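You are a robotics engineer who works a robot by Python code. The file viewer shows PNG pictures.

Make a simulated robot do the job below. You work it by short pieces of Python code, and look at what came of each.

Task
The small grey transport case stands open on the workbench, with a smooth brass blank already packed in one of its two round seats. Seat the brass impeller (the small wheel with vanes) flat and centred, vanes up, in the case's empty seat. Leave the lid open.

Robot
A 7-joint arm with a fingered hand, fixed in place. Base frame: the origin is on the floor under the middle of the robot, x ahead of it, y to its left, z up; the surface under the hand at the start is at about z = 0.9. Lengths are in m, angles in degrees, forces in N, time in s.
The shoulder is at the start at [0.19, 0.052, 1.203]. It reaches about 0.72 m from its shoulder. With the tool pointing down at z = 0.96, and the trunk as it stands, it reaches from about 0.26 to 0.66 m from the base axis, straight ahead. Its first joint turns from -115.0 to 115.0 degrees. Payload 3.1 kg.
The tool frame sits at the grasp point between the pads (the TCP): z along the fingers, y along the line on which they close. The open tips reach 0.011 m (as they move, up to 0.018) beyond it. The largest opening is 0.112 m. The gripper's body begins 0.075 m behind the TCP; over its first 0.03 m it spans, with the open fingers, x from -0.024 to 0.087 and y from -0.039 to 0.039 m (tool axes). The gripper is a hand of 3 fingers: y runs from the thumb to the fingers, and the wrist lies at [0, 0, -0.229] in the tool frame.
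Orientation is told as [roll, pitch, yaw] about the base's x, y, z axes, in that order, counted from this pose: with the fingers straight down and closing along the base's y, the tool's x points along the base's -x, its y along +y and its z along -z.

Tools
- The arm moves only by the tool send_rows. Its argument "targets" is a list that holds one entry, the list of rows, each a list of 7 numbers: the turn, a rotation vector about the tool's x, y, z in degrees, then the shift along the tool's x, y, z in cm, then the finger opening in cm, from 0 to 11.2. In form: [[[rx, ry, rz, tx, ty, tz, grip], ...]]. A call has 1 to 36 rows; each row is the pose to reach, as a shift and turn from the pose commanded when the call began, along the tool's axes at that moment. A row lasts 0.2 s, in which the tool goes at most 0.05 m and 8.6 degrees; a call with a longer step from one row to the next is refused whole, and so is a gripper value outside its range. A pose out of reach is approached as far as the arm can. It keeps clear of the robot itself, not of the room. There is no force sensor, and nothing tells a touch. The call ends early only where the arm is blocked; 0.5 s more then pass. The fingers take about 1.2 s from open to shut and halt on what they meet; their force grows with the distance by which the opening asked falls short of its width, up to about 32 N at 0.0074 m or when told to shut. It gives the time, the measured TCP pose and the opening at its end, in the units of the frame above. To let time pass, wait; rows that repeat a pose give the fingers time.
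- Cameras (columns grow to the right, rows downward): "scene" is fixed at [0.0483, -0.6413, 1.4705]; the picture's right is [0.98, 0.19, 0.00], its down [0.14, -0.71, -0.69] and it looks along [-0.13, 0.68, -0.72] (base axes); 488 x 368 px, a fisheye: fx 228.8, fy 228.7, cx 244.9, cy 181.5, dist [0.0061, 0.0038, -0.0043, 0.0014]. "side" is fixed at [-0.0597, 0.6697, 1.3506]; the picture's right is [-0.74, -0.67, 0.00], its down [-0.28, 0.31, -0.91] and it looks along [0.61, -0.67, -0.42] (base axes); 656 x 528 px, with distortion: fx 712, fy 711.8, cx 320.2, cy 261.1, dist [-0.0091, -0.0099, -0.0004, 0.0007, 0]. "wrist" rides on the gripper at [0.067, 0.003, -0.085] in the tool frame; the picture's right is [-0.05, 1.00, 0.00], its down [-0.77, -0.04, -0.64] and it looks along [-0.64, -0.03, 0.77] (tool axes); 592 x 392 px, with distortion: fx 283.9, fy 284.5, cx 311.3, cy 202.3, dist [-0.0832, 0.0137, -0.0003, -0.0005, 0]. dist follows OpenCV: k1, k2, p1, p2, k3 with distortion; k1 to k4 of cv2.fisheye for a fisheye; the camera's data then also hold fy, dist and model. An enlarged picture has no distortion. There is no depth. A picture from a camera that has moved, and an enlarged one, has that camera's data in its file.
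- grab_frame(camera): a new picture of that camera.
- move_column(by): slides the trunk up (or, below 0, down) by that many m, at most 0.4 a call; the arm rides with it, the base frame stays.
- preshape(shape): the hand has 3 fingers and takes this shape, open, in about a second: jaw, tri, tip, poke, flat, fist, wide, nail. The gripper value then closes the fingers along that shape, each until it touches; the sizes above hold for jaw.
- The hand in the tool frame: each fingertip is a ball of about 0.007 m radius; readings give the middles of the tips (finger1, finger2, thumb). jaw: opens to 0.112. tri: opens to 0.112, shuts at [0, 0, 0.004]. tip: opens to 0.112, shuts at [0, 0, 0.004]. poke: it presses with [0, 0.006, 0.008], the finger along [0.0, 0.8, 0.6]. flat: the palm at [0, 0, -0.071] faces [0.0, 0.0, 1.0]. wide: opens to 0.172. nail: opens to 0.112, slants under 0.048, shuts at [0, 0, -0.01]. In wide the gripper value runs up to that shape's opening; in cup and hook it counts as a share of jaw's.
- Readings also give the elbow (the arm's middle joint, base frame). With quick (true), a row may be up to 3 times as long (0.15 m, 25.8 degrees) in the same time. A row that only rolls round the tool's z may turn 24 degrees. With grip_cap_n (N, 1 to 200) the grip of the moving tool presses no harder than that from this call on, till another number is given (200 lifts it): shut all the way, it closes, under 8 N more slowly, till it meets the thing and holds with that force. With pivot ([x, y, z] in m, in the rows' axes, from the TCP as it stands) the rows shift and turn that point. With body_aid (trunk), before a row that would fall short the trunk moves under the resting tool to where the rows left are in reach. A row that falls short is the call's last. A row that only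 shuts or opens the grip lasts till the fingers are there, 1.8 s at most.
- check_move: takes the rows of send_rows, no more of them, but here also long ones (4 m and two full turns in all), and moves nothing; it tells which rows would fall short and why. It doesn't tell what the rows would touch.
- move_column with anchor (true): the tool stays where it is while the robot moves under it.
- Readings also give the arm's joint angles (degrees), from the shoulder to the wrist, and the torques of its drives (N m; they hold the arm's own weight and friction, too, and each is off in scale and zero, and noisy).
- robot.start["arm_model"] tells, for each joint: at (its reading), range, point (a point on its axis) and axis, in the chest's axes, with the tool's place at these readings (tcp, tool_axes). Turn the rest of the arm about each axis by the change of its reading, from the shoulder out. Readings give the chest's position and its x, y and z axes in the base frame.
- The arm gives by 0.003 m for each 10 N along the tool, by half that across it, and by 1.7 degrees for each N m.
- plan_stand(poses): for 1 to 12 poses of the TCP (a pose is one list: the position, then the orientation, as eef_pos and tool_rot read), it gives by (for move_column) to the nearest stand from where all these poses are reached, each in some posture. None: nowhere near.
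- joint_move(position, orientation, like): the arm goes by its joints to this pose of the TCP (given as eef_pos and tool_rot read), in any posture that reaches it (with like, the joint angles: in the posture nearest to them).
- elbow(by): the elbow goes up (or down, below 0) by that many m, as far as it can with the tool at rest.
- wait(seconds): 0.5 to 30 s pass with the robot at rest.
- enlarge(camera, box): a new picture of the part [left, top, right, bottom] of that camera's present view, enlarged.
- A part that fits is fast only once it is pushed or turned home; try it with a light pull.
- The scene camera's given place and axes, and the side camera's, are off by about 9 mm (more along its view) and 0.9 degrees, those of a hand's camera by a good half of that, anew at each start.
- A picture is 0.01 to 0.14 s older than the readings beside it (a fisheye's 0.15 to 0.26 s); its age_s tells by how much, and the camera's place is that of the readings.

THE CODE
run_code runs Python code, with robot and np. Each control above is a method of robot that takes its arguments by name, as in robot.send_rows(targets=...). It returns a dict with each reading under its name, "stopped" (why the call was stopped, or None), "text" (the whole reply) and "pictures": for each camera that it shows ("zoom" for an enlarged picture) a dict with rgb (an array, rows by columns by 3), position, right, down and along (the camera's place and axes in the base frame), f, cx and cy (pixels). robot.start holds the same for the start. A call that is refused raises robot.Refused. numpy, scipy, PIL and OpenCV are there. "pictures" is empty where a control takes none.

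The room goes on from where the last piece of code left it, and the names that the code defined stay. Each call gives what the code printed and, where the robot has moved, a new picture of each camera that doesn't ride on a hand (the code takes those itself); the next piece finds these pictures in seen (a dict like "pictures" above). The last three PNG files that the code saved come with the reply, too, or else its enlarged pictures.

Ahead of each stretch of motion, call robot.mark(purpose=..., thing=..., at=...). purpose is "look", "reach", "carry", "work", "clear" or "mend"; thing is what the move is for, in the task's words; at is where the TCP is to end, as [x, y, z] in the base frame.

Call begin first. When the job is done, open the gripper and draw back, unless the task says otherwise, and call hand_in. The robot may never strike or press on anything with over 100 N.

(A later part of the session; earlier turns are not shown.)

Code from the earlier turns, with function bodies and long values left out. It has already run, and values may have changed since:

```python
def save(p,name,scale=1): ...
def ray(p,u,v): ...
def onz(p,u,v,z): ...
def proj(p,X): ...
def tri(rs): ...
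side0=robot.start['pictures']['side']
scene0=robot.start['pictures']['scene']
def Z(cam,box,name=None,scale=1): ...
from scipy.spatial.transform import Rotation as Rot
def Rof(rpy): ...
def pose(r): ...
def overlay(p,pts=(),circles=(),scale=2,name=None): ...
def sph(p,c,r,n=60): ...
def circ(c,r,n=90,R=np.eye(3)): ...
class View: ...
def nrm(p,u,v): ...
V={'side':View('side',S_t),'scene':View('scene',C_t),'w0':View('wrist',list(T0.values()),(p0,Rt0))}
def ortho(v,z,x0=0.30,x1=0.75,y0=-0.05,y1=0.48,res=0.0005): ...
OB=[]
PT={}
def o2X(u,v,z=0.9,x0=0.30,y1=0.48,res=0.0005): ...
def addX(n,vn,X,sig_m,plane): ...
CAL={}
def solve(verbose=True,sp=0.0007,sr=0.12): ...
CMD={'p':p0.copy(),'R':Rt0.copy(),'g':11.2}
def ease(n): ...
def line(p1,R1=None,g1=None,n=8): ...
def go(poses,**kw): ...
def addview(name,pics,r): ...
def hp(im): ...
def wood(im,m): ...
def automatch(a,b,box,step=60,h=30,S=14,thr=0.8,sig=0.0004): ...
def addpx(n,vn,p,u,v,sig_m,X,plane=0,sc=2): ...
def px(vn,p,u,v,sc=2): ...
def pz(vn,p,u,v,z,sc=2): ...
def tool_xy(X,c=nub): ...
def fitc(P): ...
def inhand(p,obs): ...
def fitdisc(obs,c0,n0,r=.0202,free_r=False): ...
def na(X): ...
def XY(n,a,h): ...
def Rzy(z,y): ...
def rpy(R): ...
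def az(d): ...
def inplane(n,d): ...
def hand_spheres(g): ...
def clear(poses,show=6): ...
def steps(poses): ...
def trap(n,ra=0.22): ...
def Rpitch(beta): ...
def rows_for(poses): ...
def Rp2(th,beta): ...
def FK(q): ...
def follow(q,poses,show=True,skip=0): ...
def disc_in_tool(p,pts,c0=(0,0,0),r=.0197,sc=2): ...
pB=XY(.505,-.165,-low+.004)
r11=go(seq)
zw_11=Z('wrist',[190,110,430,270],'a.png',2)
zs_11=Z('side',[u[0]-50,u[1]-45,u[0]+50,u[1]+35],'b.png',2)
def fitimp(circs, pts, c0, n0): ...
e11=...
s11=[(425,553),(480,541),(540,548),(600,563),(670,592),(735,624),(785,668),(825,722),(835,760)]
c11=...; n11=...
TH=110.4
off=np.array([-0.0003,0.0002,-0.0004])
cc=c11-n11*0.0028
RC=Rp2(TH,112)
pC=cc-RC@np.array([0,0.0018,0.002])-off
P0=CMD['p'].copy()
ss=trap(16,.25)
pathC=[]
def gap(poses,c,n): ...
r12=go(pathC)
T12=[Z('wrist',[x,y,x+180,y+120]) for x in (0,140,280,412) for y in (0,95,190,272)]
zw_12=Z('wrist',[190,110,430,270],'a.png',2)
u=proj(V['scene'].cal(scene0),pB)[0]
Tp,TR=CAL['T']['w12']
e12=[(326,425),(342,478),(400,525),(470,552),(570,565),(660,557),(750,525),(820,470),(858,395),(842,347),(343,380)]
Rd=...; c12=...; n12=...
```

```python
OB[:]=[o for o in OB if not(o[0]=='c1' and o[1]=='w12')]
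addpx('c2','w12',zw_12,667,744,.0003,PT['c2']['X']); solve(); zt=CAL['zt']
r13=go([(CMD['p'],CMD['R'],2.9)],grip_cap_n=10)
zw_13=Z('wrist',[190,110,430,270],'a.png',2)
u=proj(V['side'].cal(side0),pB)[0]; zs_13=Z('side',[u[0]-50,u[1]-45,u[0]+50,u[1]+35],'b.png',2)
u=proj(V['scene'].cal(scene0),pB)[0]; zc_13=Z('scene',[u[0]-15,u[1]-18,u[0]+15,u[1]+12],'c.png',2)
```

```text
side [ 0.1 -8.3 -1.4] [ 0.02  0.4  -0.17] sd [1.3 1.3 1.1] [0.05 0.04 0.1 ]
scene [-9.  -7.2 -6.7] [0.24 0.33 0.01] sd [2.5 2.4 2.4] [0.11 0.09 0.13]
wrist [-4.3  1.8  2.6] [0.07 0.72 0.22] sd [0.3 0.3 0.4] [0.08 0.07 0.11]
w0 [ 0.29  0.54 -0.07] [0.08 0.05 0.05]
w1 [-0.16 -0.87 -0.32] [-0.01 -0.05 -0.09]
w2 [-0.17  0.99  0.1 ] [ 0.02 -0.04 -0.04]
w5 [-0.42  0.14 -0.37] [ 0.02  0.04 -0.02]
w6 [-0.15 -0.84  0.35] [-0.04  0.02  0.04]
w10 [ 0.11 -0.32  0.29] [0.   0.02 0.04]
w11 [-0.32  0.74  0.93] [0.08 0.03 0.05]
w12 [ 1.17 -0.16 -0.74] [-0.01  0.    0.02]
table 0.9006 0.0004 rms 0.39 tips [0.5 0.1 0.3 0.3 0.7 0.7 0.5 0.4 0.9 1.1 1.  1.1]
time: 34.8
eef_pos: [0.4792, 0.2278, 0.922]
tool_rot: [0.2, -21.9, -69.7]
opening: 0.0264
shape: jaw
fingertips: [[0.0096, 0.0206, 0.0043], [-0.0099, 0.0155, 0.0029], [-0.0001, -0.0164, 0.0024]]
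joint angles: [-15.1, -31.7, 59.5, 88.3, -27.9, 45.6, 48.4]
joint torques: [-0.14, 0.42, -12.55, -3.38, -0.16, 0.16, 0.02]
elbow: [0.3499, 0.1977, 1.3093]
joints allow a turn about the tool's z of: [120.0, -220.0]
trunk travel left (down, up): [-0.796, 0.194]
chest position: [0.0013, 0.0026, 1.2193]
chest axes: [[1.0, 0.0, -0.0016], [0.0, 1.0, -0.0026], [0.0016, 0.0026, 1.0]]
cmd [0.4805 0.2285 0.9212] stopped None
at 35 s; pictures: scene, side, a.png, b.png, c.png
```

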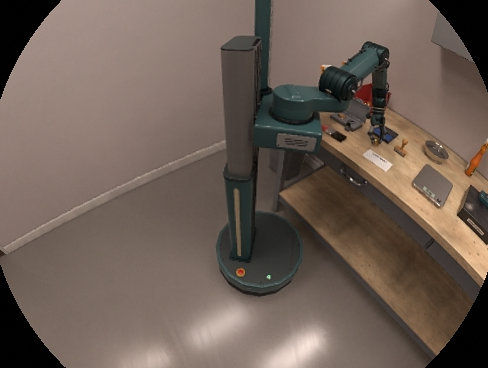

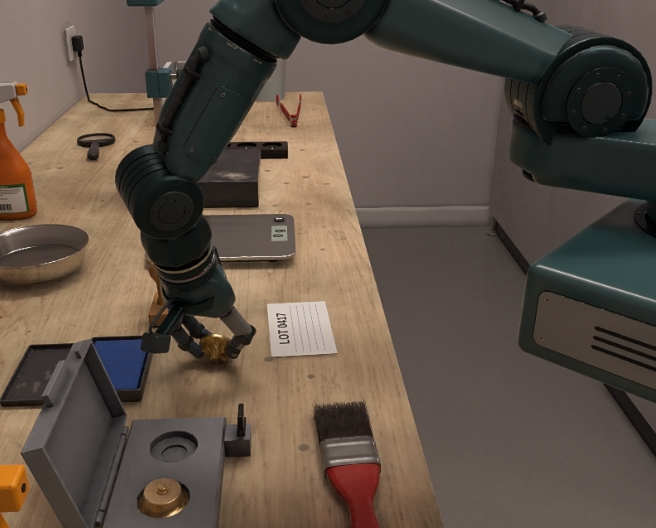

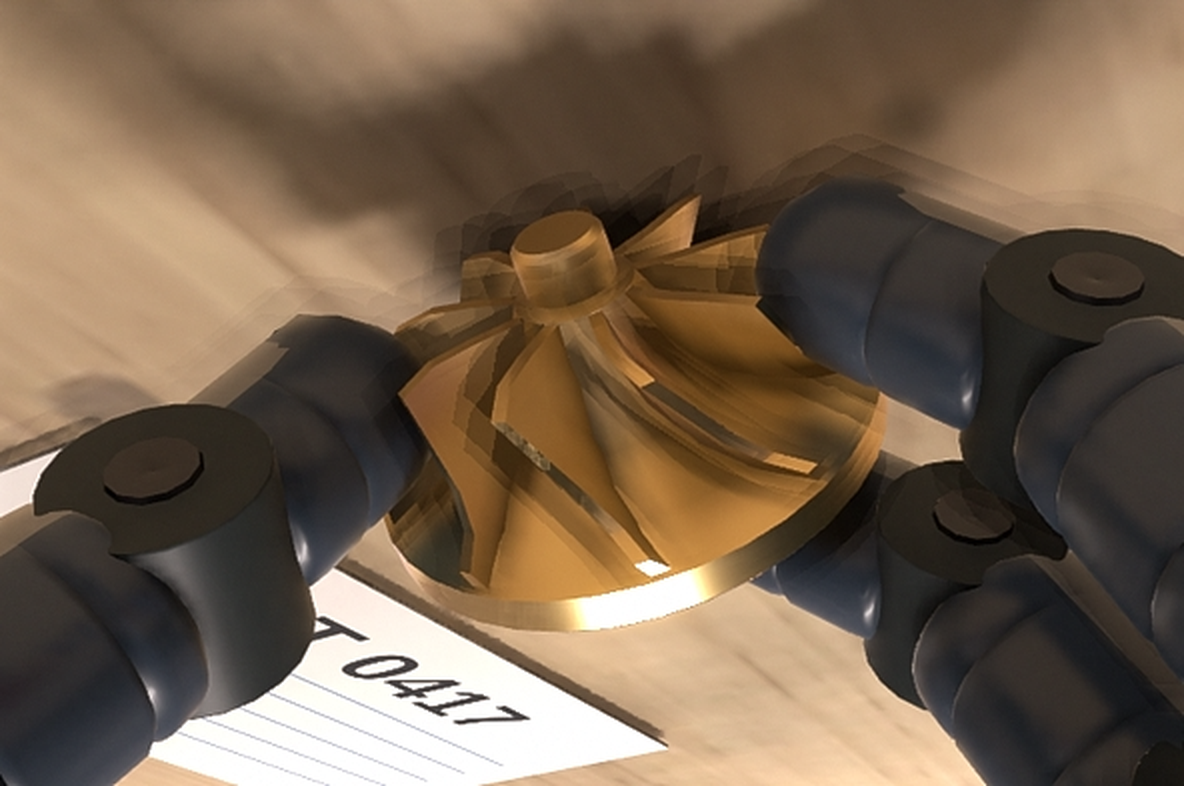

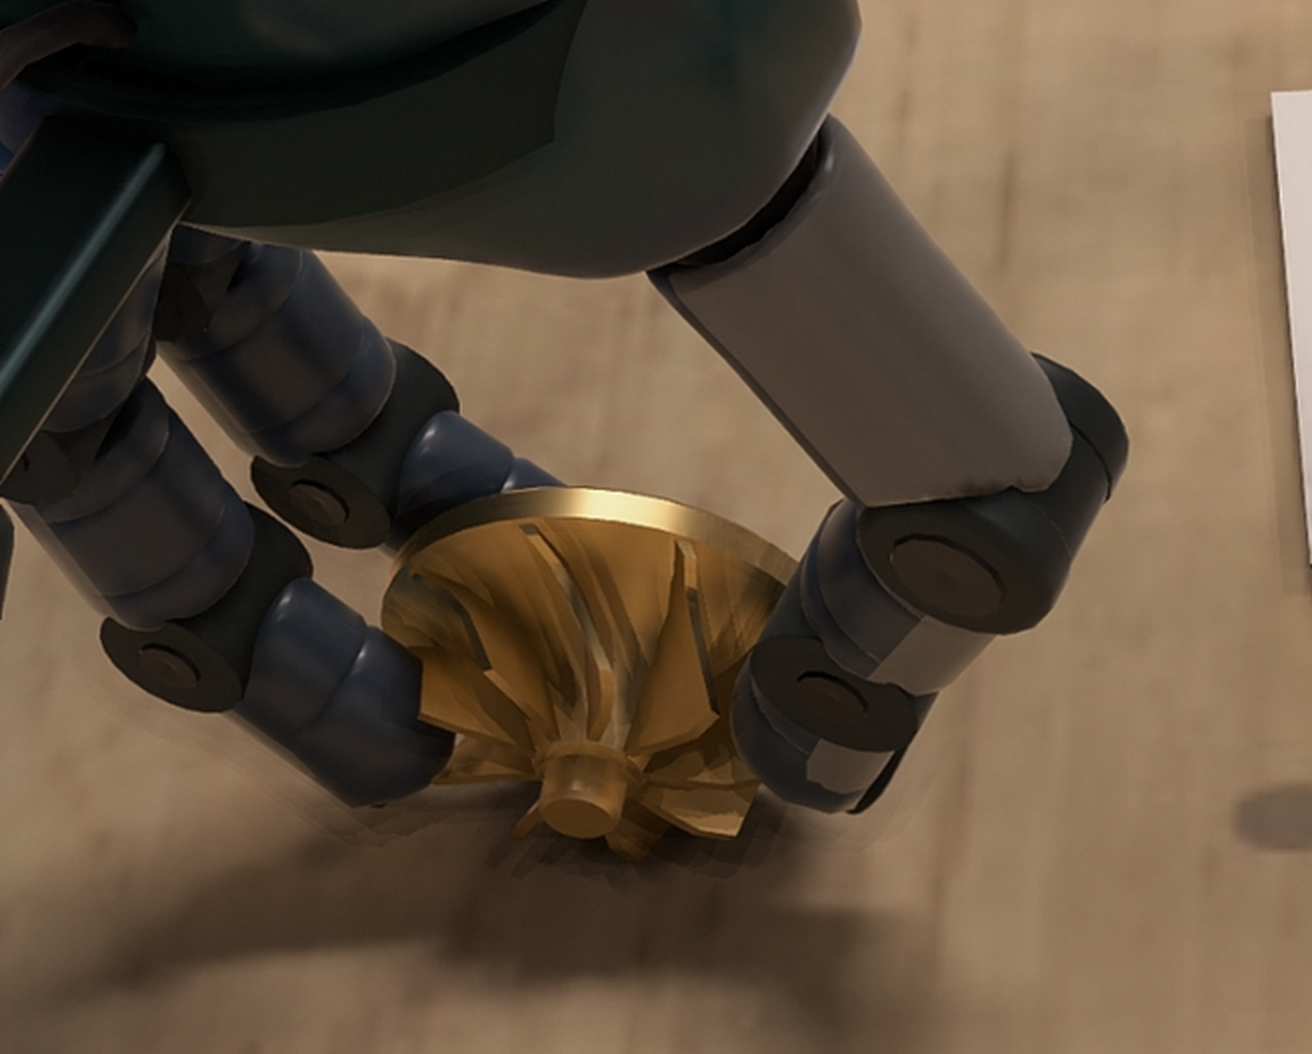

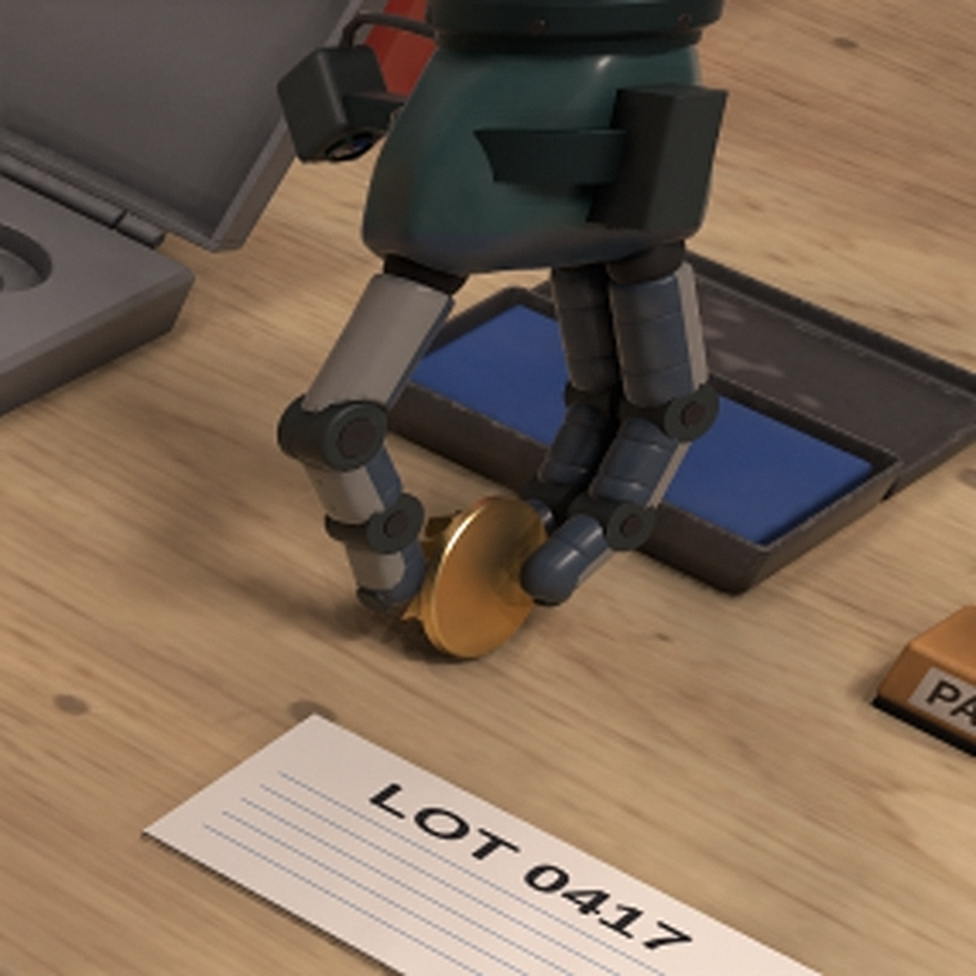

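```python
Tp,TR=CAL['T']['w12']
e13=[(386,520),(410,562),(470,592),(550,602),(640,589),(730,556),(810,502),(865,440),(880,395)]
s13=[(383,620),(400,575),(450,542),(510,523),(575,517),(640,526),(705,546),(770,582)]
c13,n13,Rd=fitimp([('w12',zw_13,e13,.003,.0202,1),('side',zs_13,s13,.003,.0202,.5)],[('side',zs_13,(578,815),.0204),('w12',zw_13,(557,232),.0204)],c12,n12)
overlay(V['w12'].cal(zw_13),[c13-n13*.0204],[circ(c13-n13*.003,.0202,R=Rd),circ(c13-n13*.0151,.0151,R=Rd,n=40)],name='a.png')
cI=TR.T@(c13-Tp); nI=TR.T@n13; print('face centre in tool',cI*1e3,nI)
tips=np.array([[0.01,0.0206,0.004],[-0.01,0.0155,0.0032],[0,-0.0164,0.0026]])
for t in tips:
    d=t-cI; z=-d@nI; print('z_imp',(z*1e3).round(1),'r',(np.linalg.norm(d+z*nI)*1e3).round(1), ((d+z*nI)*1e3).round(1))
RI=Rot.align_vectors([nI],[[0,0,1]])[0].as_matrix()
PI=np.vstack([circ(cI-nI*z,r,R=RI) for z,r in ((0,.0197),(.003,.0202),(.0153,.0151),(.0204,.0036))])
for beta in (45,40,35,30,25):
  for roll in (-15,0,15):
    R=Rp2(TH,beta)@Rot.from_euler('z',roll,degrees=True).as_matrix()
    n=R@nI; P=PI@R.T; lo=P[:,2].min()
    S=[(R@q)[2]-r-lo for q,r in hand_spheres(2.2)]
    print(beta,roll,'rho',np.degrees(np.arccos(-n[2])).round(0),'TCP h',(-lo*1e3).round(1),'tips over low edge',[((R@t)[2]*1e3-7-lo*1e3).round(1) for t in tips],'hand min',(min(S)*1e3).round(1),np.argmin(S))
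```

```text
centre [0.4874 0.2238 0.9209] [ 0.5091 -0.1687  0.0203] tilt 64.1 azim -54.3 rms 0.24 low: face 2.1 rim 0.8 vane 0.1
face centre in tool [-6.1153  5.3316  2.7364] [-0.9674  0.2399 -0.0811]
z_imp 12.0 r 18.7 [ 4.5 18.2  0.3]
z_imp -6.2 r 9.0 [2.1 8.7 1. ]
z_imp 11.1 r 19.6 [ -4.6 -19.1  -1. ]
45 -15 rho 56.0 TCP h 21.5 tips over low edge [np.float64(22.2), np.float64(8.2), np.float64(9.6)] hand min 7.2 5
45 0 rho 51.0 TCP h 21.6 tips over low edge [np.float64(18.8), np.float64(5.3), np.float64(12.8)] hand min 3.7 5
45 15 rho 50.0 TCP h 22.1 tips over low edge [np.float64(15.3), np.float64(3.2), np.float64(16.3)] hand min 1.1 5
40 -15 rho 52.0 TCP h 20.7 tips over low edge [np.float64(22.6), np.float64(7.4), np.float64(8.8)] hand min 6.4 5
40 0 rho 46.0 TCP h 20.7 tips over low edge [np.float64(18.8), np.float64(4.0), np.float64(12.1)] hand min 2.5 5
40 15 rho 45.0 TCP h 21.2 tips over low edge [np.float64(14.9), np.float64(1.7), np.float64(15.8)] hand min -0.5 5
35 -15 rho 48.0 TCP h 19.9 tips over low edge [np.float64(22.9), np.float64(6.5), np.float64(8.0)] hand min 5.6 5
35 0 rho 42.0 TCP h 19.7 tips over low edge [np.float64(18.6), np.float64(2.7), np.float64(11.2)] hand min 1.2 5
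35 15 rho 40.0 TCP h 20.1 tips over low edge [np.float64(14.4), np.float64(0.1), np.float64(15.1)] hand min -2.0 5
30 -15 rho 44.0 TCP h 19.1 tips over low edge [np.float64(23.0), np.float64(5.6), np.float64(7.1)] hand min 4.8 5
30 0 rho 37.0 TCP h 18.6 tips over low edge [np.float64(18.2), np.float64(1.3), np.float64(10.3)] hand min -0.1 5
30 15 rho 35.0 TCP h 18.9 tips over low edge [np.float64(13.6), np.float64(-1.6), np.float64(14.3)] hand min -3.6 5
25 -15 rho 41.0 TCP h 18.1 tips over low edge [np.float64(23.0), np.float64(4.7), np.float64(6.2)] hand min 4.0 5
25 0 rho 33.0 TCP h 17.3 tips over low edge [np.float64(17.7), np.float64(-0.1), np.float64(9.2)] hand min -1.4 5
25 15 rho 30.0 TCP h 17.5 tips over low edge [np.float64(12.7), np.float64(-3.2), np.float64(13.3)] hand min -5.3 5
at 35 s; pictures: a.png
```

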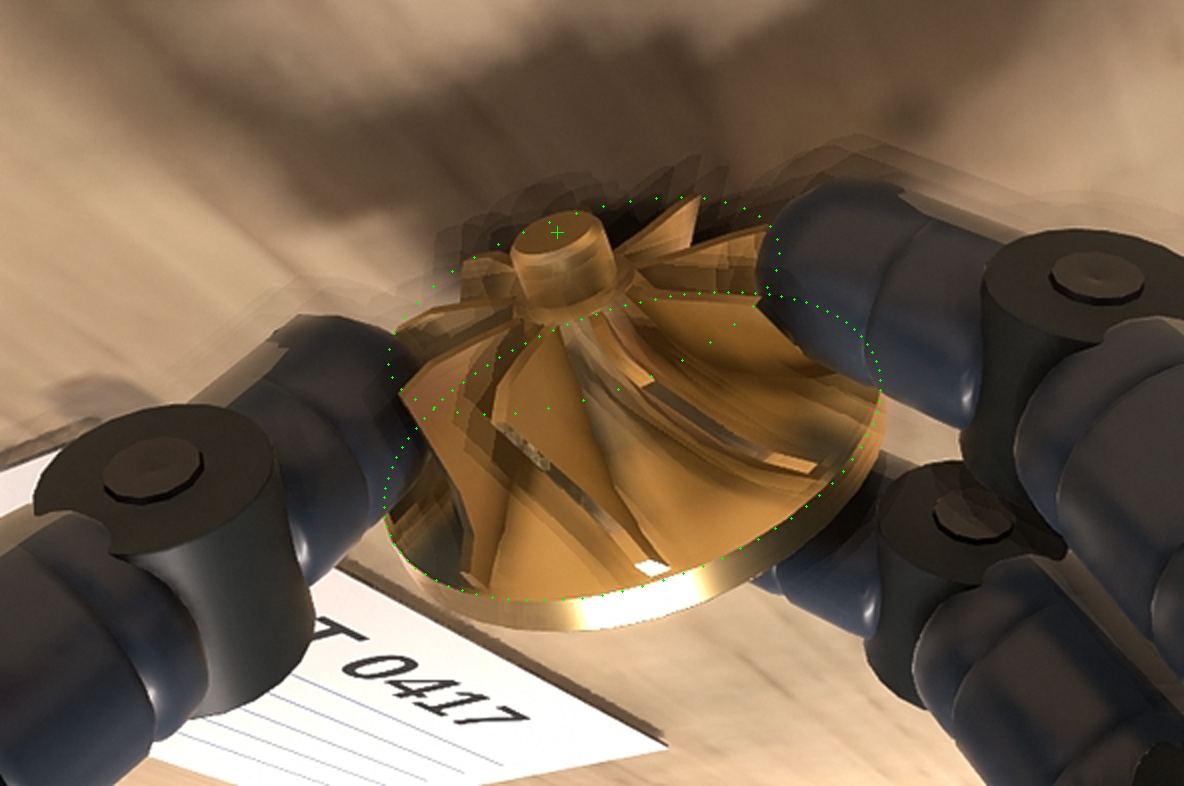

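```python
def Rq(beta,roll): return Rp2(TH,beta)@Rot.from_euler('z',roll,degrees=True).as_matrix()
def lowest(R):
    return min((PI@R.T)[:,2].min(), min((R@q)[2]-r for q,r in hand_spheres(2.2)))
P0=CMD['p'].copy(); ss=trap(14,.25); pathD=[]
endxy=XY(.505,-.160,0)
for s in ss:
    R=Rq(112+(34-112)*s,-8*s)
    cl=0.0005+0.0075*min(1,s/.12)**.6-0.005*max(0,(s-.75)/.25)
    p=P0+(endxy-P0)*s; p[2]=zt-lowest(R)+cl
    pathD.append((p,R,2.9))
print(P0,np.array([q[0] for q in pathD])[:,2]); steps(pathD); clear(pathD); follow(r13['joint angles'],pathD,skip=12)
print(robot.check_move(targets=[rows_for(pathD)])['text'])
robot.mark(purpose='mend',thing='brass impeller',at=[float(a) for a in pathD[-1][0].round(4)])
r14=go(pathD)
T14=[Z('wrist',[x,y,x+180,y+120]) for x in (0,140,280,412) for y in (0,95,190,272)]
addview('w14',T14,r14)
zw_14=Z('wrist',[190,110,430,270],'a.png',2)
u=proj(V['side'].cal(side0),pB)[0]; zs_14=Z('side',[u[0]-50,u[1]-40,u[0]+50,u[1]+40],'b.png',2)
```

```text
[0.4805 0.2285 0.9212] [0.9242 0.9277 0.9306 0.9314 0.9319 0.9322 0.9322 0.9321 0.9318 0.9308 0.9282 0.9256 0.9238 0.9232]
max step 0.0035 6.84 rows 14
[('bench', np.float64(6.7), 13, 5), ('pad', np.float64(27.1), 0, 2), ('stamp', np.float64(27.8), 13, 8), ('lid2', np.float64(27.9), 0, 17), ('lid3', np.float64(30.4), 0, 17), ('lid1', np.float64(32.2), 0, 17)]
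12 [ 10. -23.  75.  83.  68.  60. -72.] min|j6| 58
13 [ 10. -23.  76.  82.  69.  62. -73.] min|j6| 62
every row is in reach
fingertips at the last pose, as now bent (base frame): [[0.493, 0.244, 0.932], [0.494, 0.231, 0.915], [0.462, 0.222, 0.92]]
time: 38.0
eef_pos: [0.4783, 0.2277, 0.9241]
tool_rot: [12.2, 55.1, -55.3]
opening: 0.0287
shape: jaw
fingertips: [[0.0093, 0.0222, 0.0054], [-0.0096, 0.0214, 0.0044], [0.0, -0.0216, 0.0043]]
joint angles: [22.0, -38.0, 76.2, 78.0, 70.4, 61.5, -68.9]
joint torques: [0.0, -0.32, -12.68, -1.59, 0.13, 0.41, 0.0]
elbow: [0.4154, 0.0123, 1.2435]
joints allow a turn about the tool's z of: [240.0, -140.0]
trunk travel left (down, up): [-0.796, 0.194]
chest position: [0.0028, 0.0014, 1.2188]
chest axes: [[1.0, 0.0, -0.0021], [0.0, 1.0, -0.001], [0.0021, 0.001, 1.0]]
cmd [0.4785 0.2274 0.9232] stopped None
w14 tool [0.4773 0.2276 0.923 ] [0.4783 0.2277 0.9241] [0.4764 0.2275 0.9218]
at 38 s; pictures: scene, side, a.png, b.png
```

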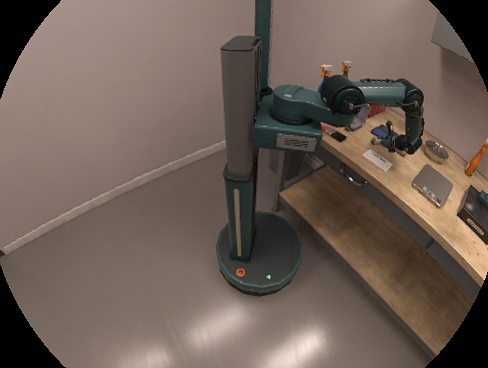

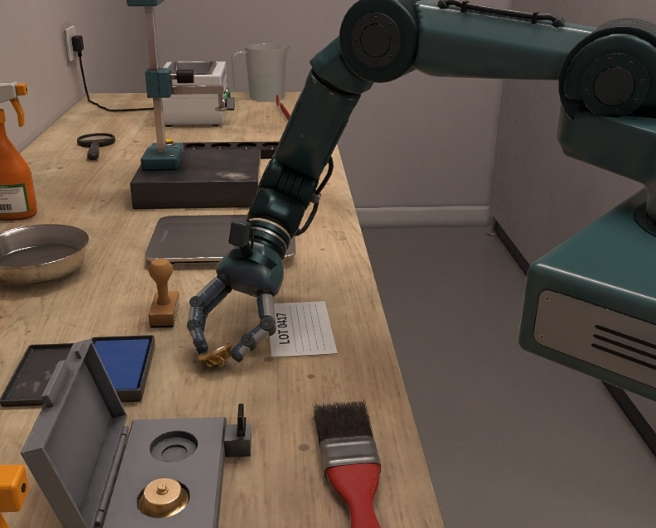

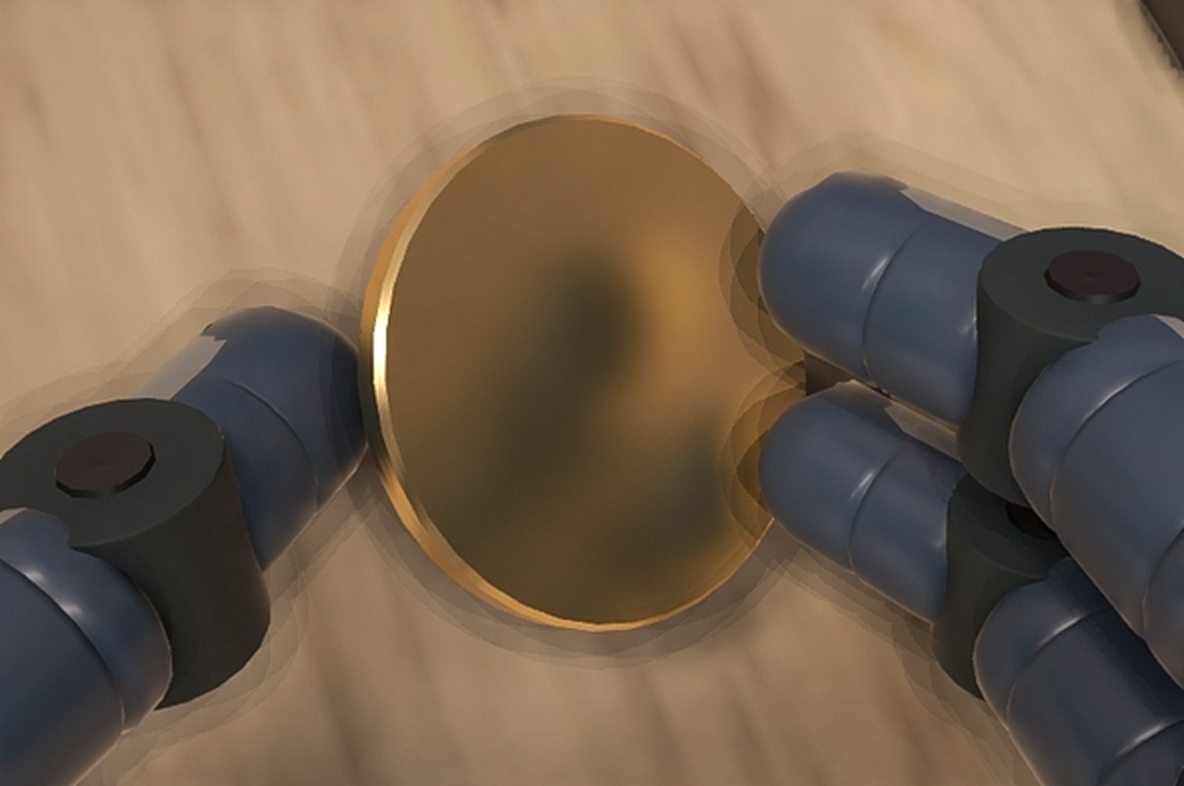

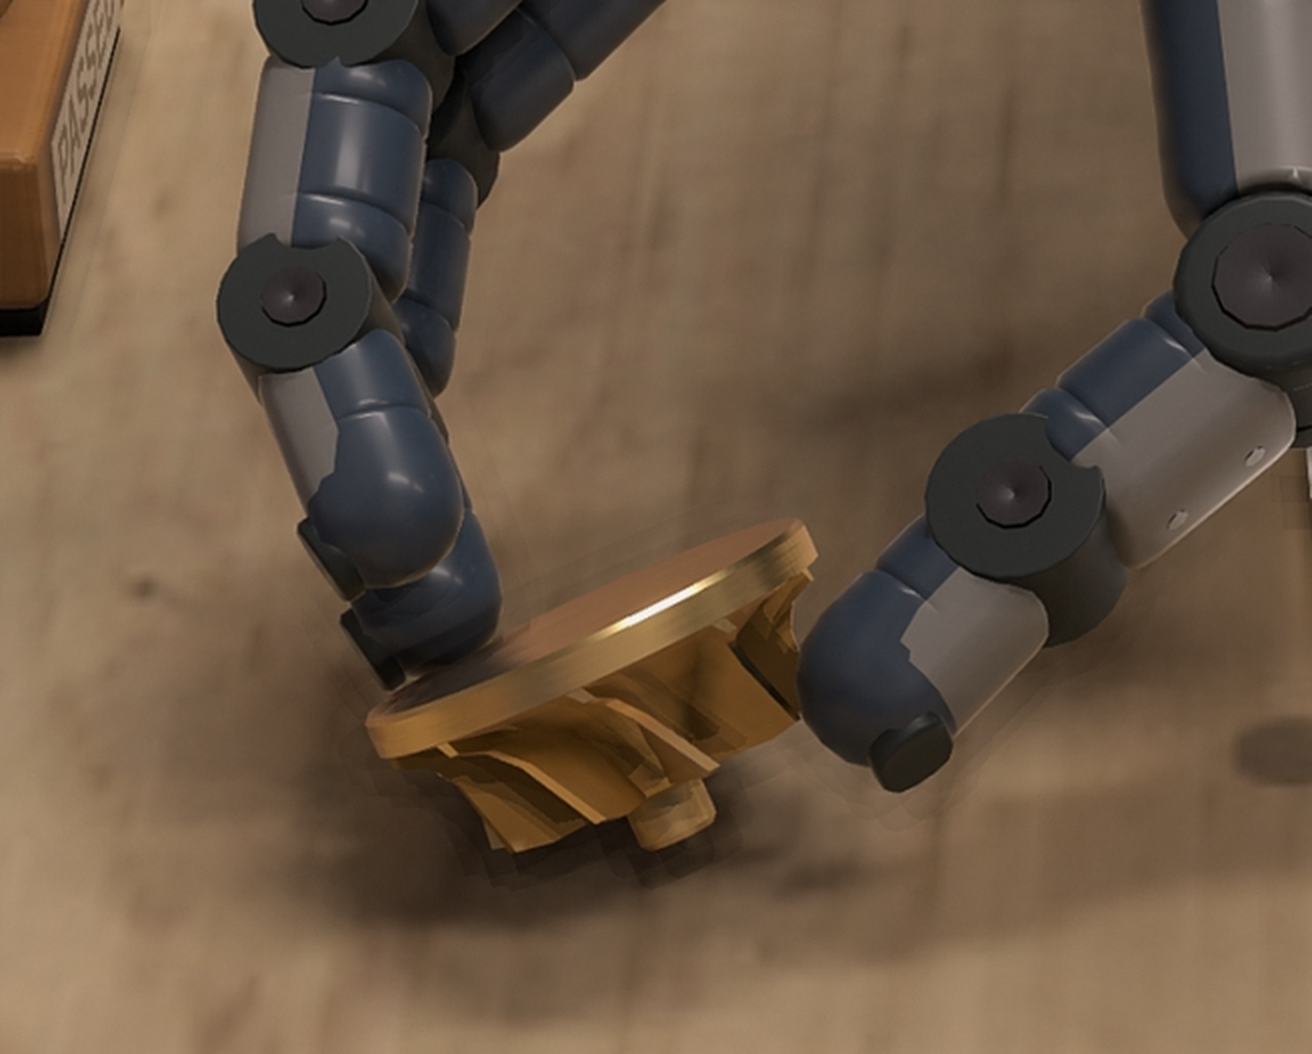

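```python
automatch('w14','w0',(0.38,0.60,0.12,0.36),step=30,h=22,thr=.7)
solve(); zt=CAL['zt']
Tp,TR=CAL['T']['w14']; print(Tp,Tp-CMD['p'],rpy(TR))
e14=[(387,360),(395,275),(428,203),(480,150),(540,120),(590,115),(660,136),(720,182),(755,222),(770,520),(725,575),(660,613),(600,622),(530,606),(460,555),(410,470)]
c14,n14,Rd=fitimp([('w14',zw_14,e14,0,.0195,1)],[('side',zs_14,(682,832),.0204),('side',zs_14,(585,619),.0)],XY(.508,-.16,.019),[.3,.1,.9])
overlay(V['side'].cal(zs_14),[c14-n14*.0204],[circ(c14-n14*.003,.0202,R=Rd),circ(c14,.0195,R=Rd),circ(c14-n14*.0151,.0151,R=Rd,n=40)],name='a.png')
overlay(V['w14'].cal(zw_14),[c14],[circ(c14,.0195,R=Rd),circ(c14-n14*.003,.0202,R=Rd)],name='b.png')
cI=TR.T@(c14-Tp); nI=TR.T@n14; print('face centre in tool',cI*1e3,nI,'nub low',(circ(c14-n14*.0204,.0036,R=Rd)[:,2].min()-zt)*1e3)
for t in np.array([[0.01,0.0213,0.004],[-0.01,0.0213,0.004],[0,-0.0222,0.0034]]):
    d=t-cI; z=-d@nI; print('z_imp',(z*1e3).round(1),'r',(np.linalg.norm(d+z*nI)*1e3).round(1),'height',((Tp+TR@t)[2]-zt)*1e3)
u=proj(V['scene'].cal(scene0),pB)[0]; zc_14=Z('scene',[u[0]-15,u[1]-18,u[0]+15,u[1]+12],'c.png',2)
```

```text
w14 w0 29 [-0.5756 -0.1281] [0.3294 0.3178]
side [ 0.1 -8.2 -1.5] [ 0.02  0.4  -0.18] sd [1.3 1.3 1.1] [0.05 0.04 0.1 ]
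scene [-9.2 -7.2 -6.6] [0.23 0.33 0.01] sd [2.5 2.4 2.4] [0.11 0.09 0.13]
wrist [-4.3  1.8  2.6] [0.08 0.73 0.23] sd [0.3 0.3 0.4] [0.08 0.07 0.1 ]
w0 [ 0.28  0.54 -0.12] [0.08 0.04 0.05]
w1 [-0.17 -0.92 -0.35] [-0.01 -0.05 -0.08]
w2 [-0.19  0.92  0.06] [ 0.02 -0.04 -0.04]
w5 [-0.42  0.16 -0.4 ] [ 0.02  0.04 -0.02]
w6 [-0.18 -0.87  0.31] [-0.04  0.02  0.04]
w10 [ 0.09 -0.38  0.2 ] [-0.    0.02  0.04]
w11 [-0.33  0.68  0.83] [0.08 0.03 0.05]
w12 [ 1.15 -0.19 -0.77] [-0.01  0.    0.02]
w14 [0.1  0.2  0.35] [ 0.02  0.02 -0.  ]
table 0.9005 0.0004 rms 0.39 tips [0.5 0.1 0.3 0.3 0.7 0.7 0.5 0.5 0.9 1.1 1.  1.1]
[0.4774 0.2278 0.9233] [-0.001   0.0004  0.0001] [ 12.1323  55.1792 -55.2606]
centre [0.4795 0.2339 0.9221] [ 0.5102 -0.1559  0.0216] tilt 30.6 azim 0.4 rms 0.35 low: face 11.3 rim 8.7 vane 0.9
face centre in tool [1.2026 4.2624 4.8635] [ 0.5427  0.564  -0.6223] nub low 2.18025402494737
z_imp -14.9 r 12.1 height 31.319503754954514
z_imp -4.1 r 20.0 height 14.90065643141547
z_imp 14.7 r 22.1 height 18.22463401212171
at 38 s; pictures: a.png, b.png, c.png
```

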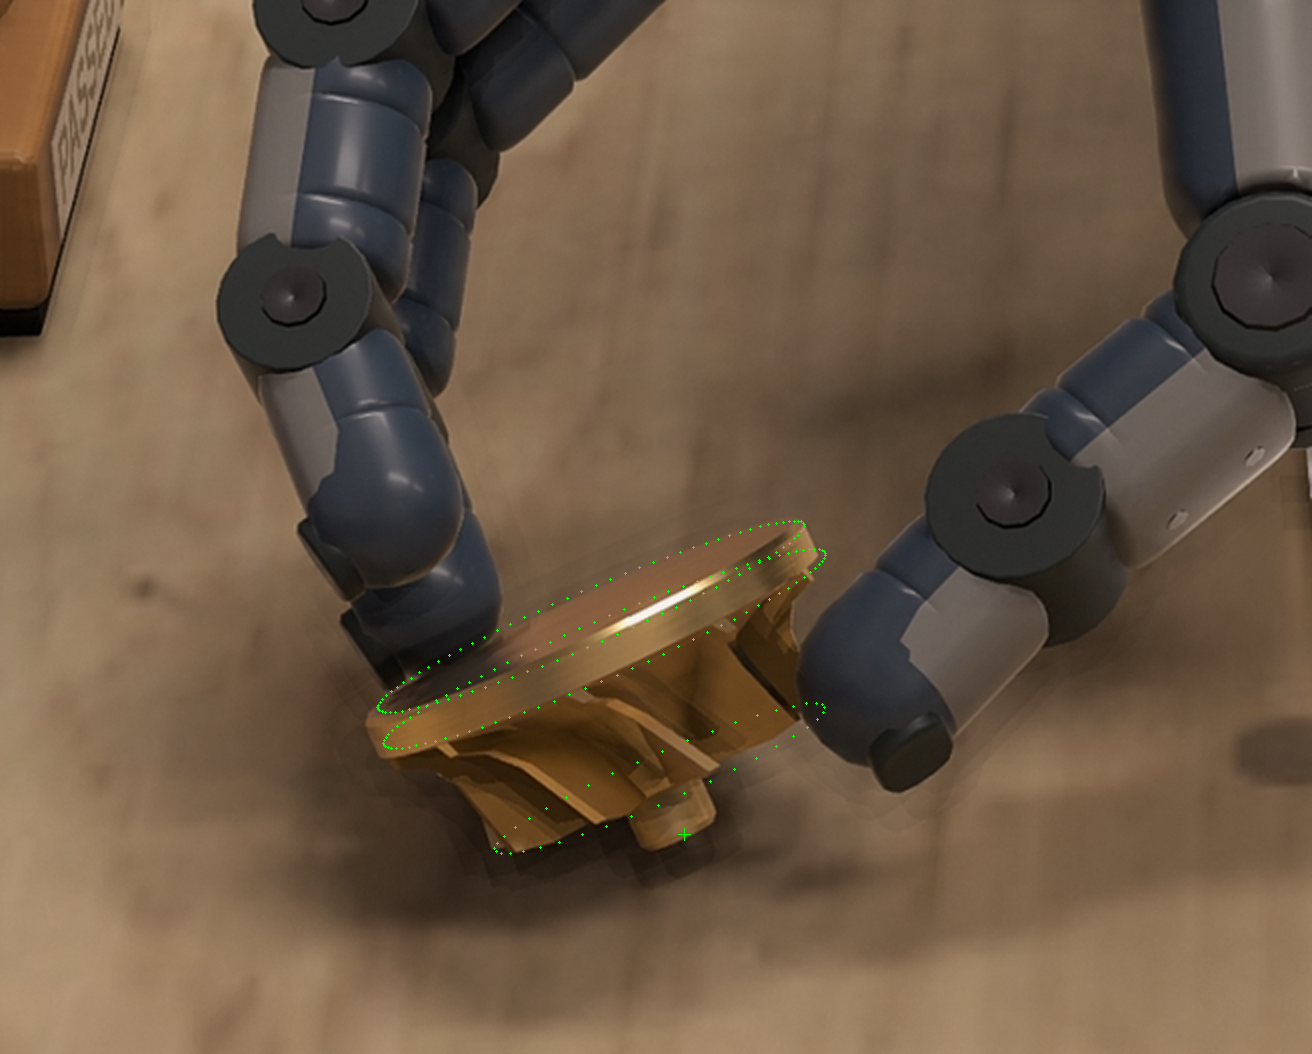

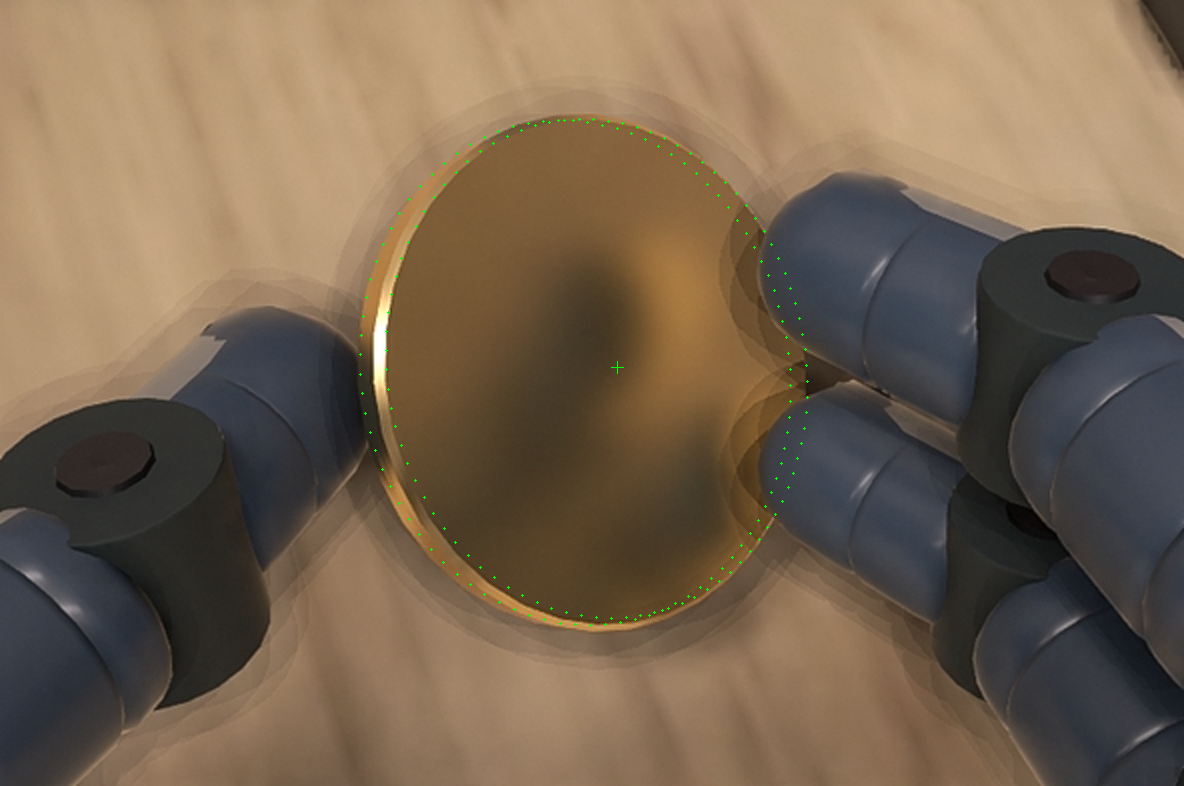

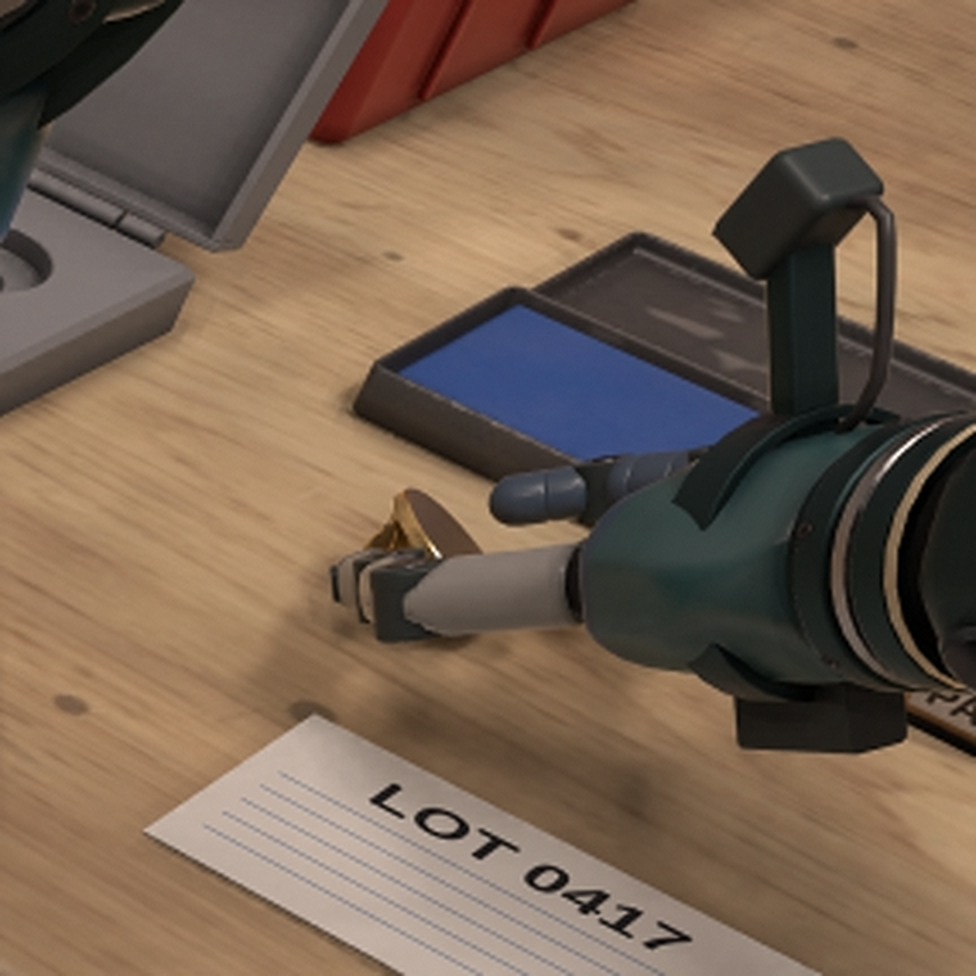

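```python
robot.mark(purpose='mend',thing='brass impeller',at=[0.478,0.234,0.917])
r15=go([(CMD['p'],CMD['R'],5.8)])
zw_15=Z('wrist',[190,110,430,270],'a.png',2)
u=proj(V['side'].cal(side0),pB)[0]; zs_15=Z('side',[u[0]-50,u[1]-40,u[0]+50,u[1]+40],'b.png',2)
zs_br=Z('side',[290,385,400,473],'c.png',1.5)
```

```text
time: 38.9
eef_pos: [0.4783, 0.2276, 0.9237]
tool_rot: [11.9, 55.1, -55.3]
opening: 0.0584
shape: jaw
fingertips: [[0.0096, 0.0344, 0.0047], [-0.0095, 0.0373, 0.0041], [0.0008, -0.0371, 0.0041]]
joint angles: [22.0, -38.0, 76.2, 78.0, 70.3, 61.5, -68.7]
joint torques: [-0.2, 0.17, -13.54, -2.61, 0.21, 0.44, 0.04]
elbow: [0.423, 0.0114, 1.2408]
joints allow a turn about the tool's z of: [240.0, -140.0]
trunk travel left (down, up): [-0.796, 0.194]
chest position: [0.0028, 0.0015, 1.2187]
chest axes: [[1.0, 0.0, -0.002], [0.0, 1.0, -0.0011], [0.002, 0.0011, 1.0]]
cmd [0.4785 0.2274 0.9232] stopped None
at 39 s; pictures: scene, side, a.png, b.png, c.png
```

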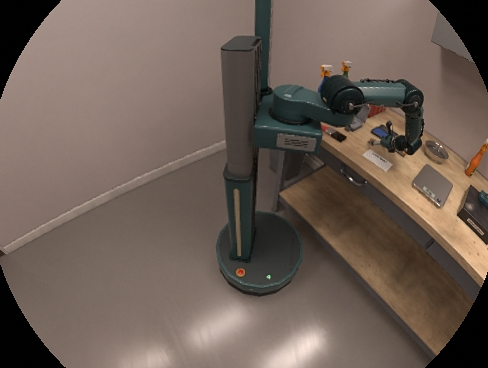

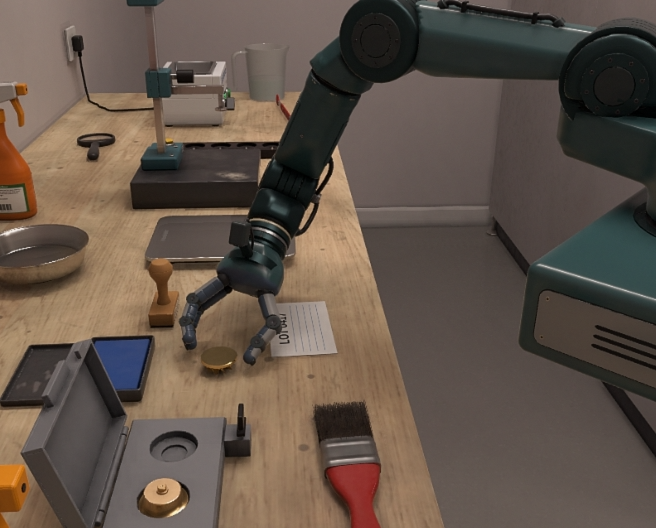

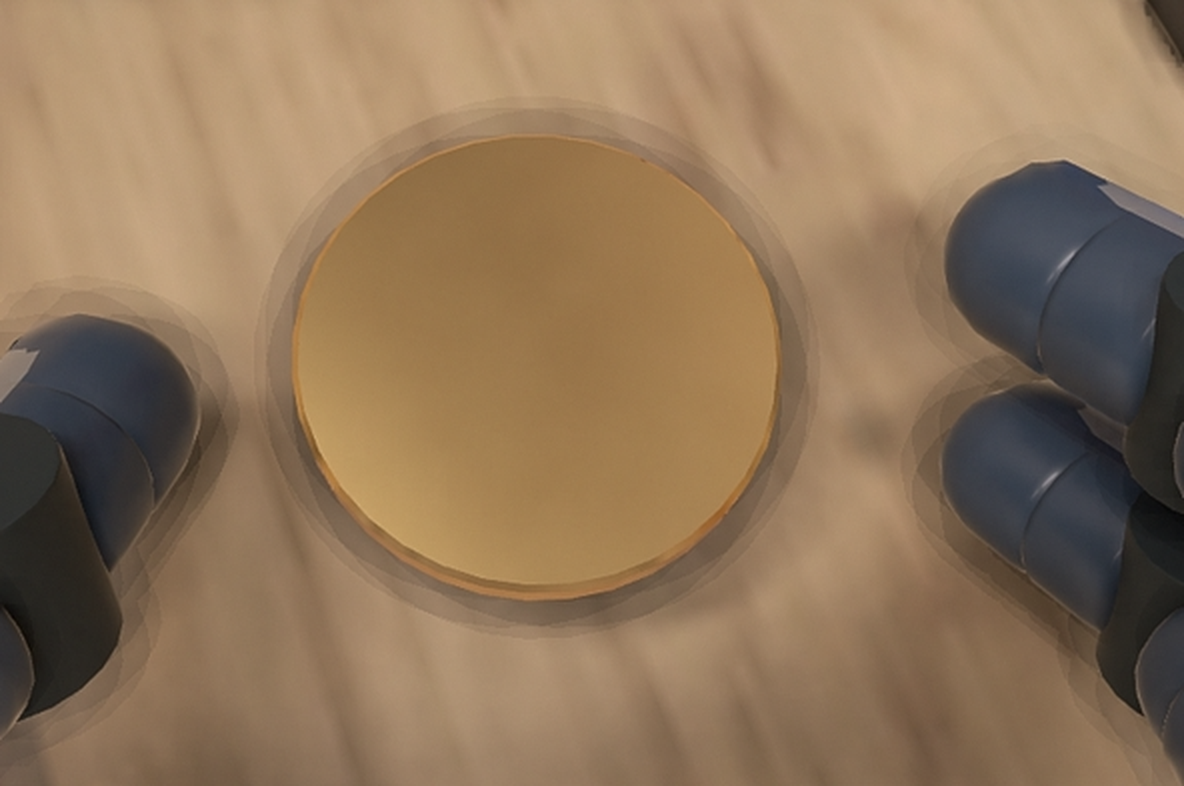

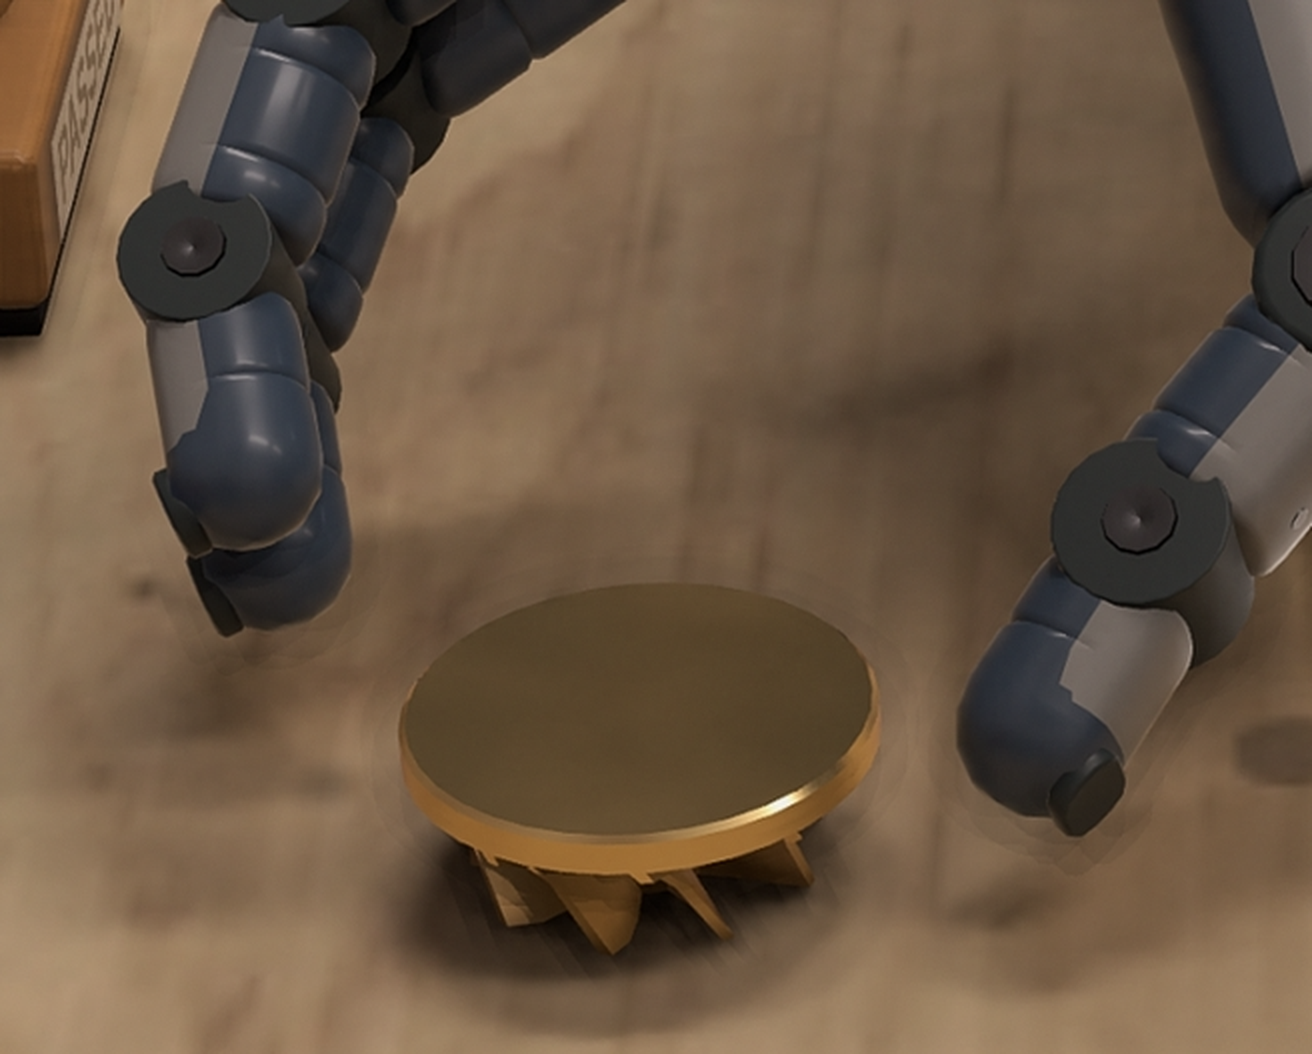

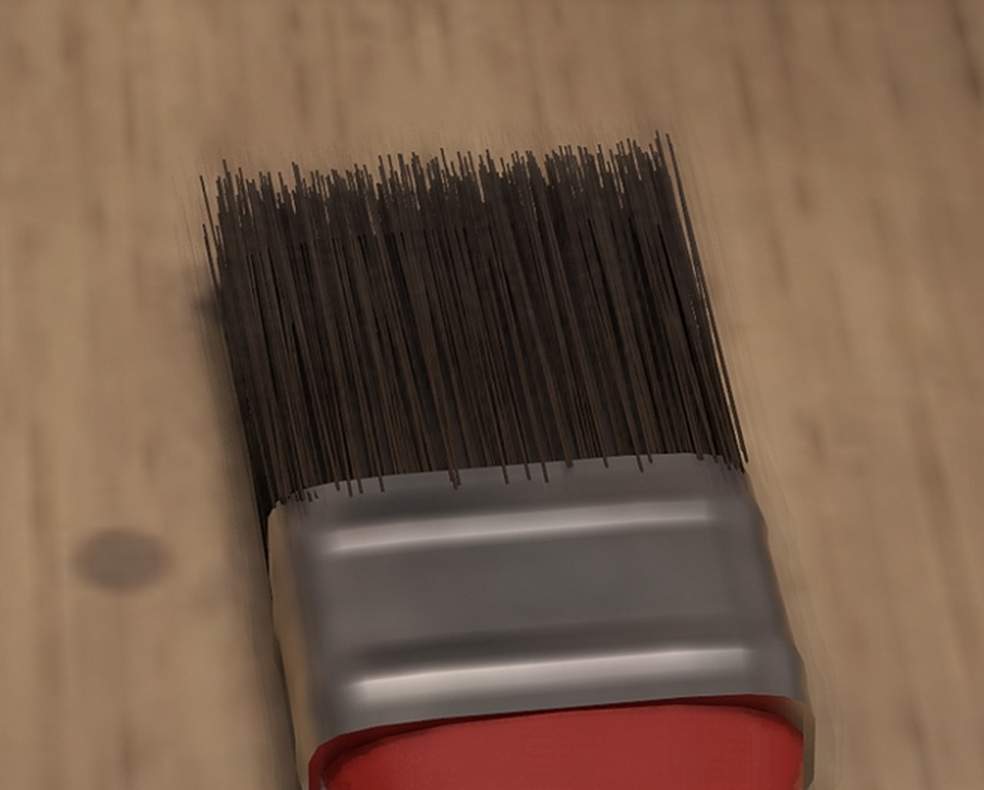

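```python
zw_16=Z('wrist',[190,110,430,270],'a.png',2)
zs_16=Z('side',[u[0]-50,u[1]-40,u[0]+50,u[1]+40],'b.png',2)
print(np.abs(zw_16['rgb'].astype(float)-zw_15['rgb']).mean(),np.abs(zs_16['rgb'].astype(float)-zs_15['rgb']).mean())
e15=[(299,350),(315,270),(365,200),(440,153),(530,137),(620,152),(700,197),(755,265),(777,355),(760,440),(712,515),(635,568),(540,585),(445,570),(365,515),(315,440)]
s15=[(406,728),(430,670),(510,612),(600,587),(670,583),(760,594),(835,630),(871,695),(845,750),(770,797),(680,826),(590,832),(500,818),(430,778)]
c15,n15,Rd=fitimp([('w14',zw_15,e15,0,.0195,1),('side',zs_15,s15,0,.0195,.7)],[],XY(.508,-.16,.02),[0,0.01,1])
```

```text
3.3022803337688833 0.7990311781675692
centre [0.4727 0.2349 0.9166] [ 0.5059 -0.1506  0.0161] tilt 0.3 azim -66.8 rms 0.24 low: face 15.9 rim 12.9 vane 0.9
at 39 s; pictures: a.png, b.png
```

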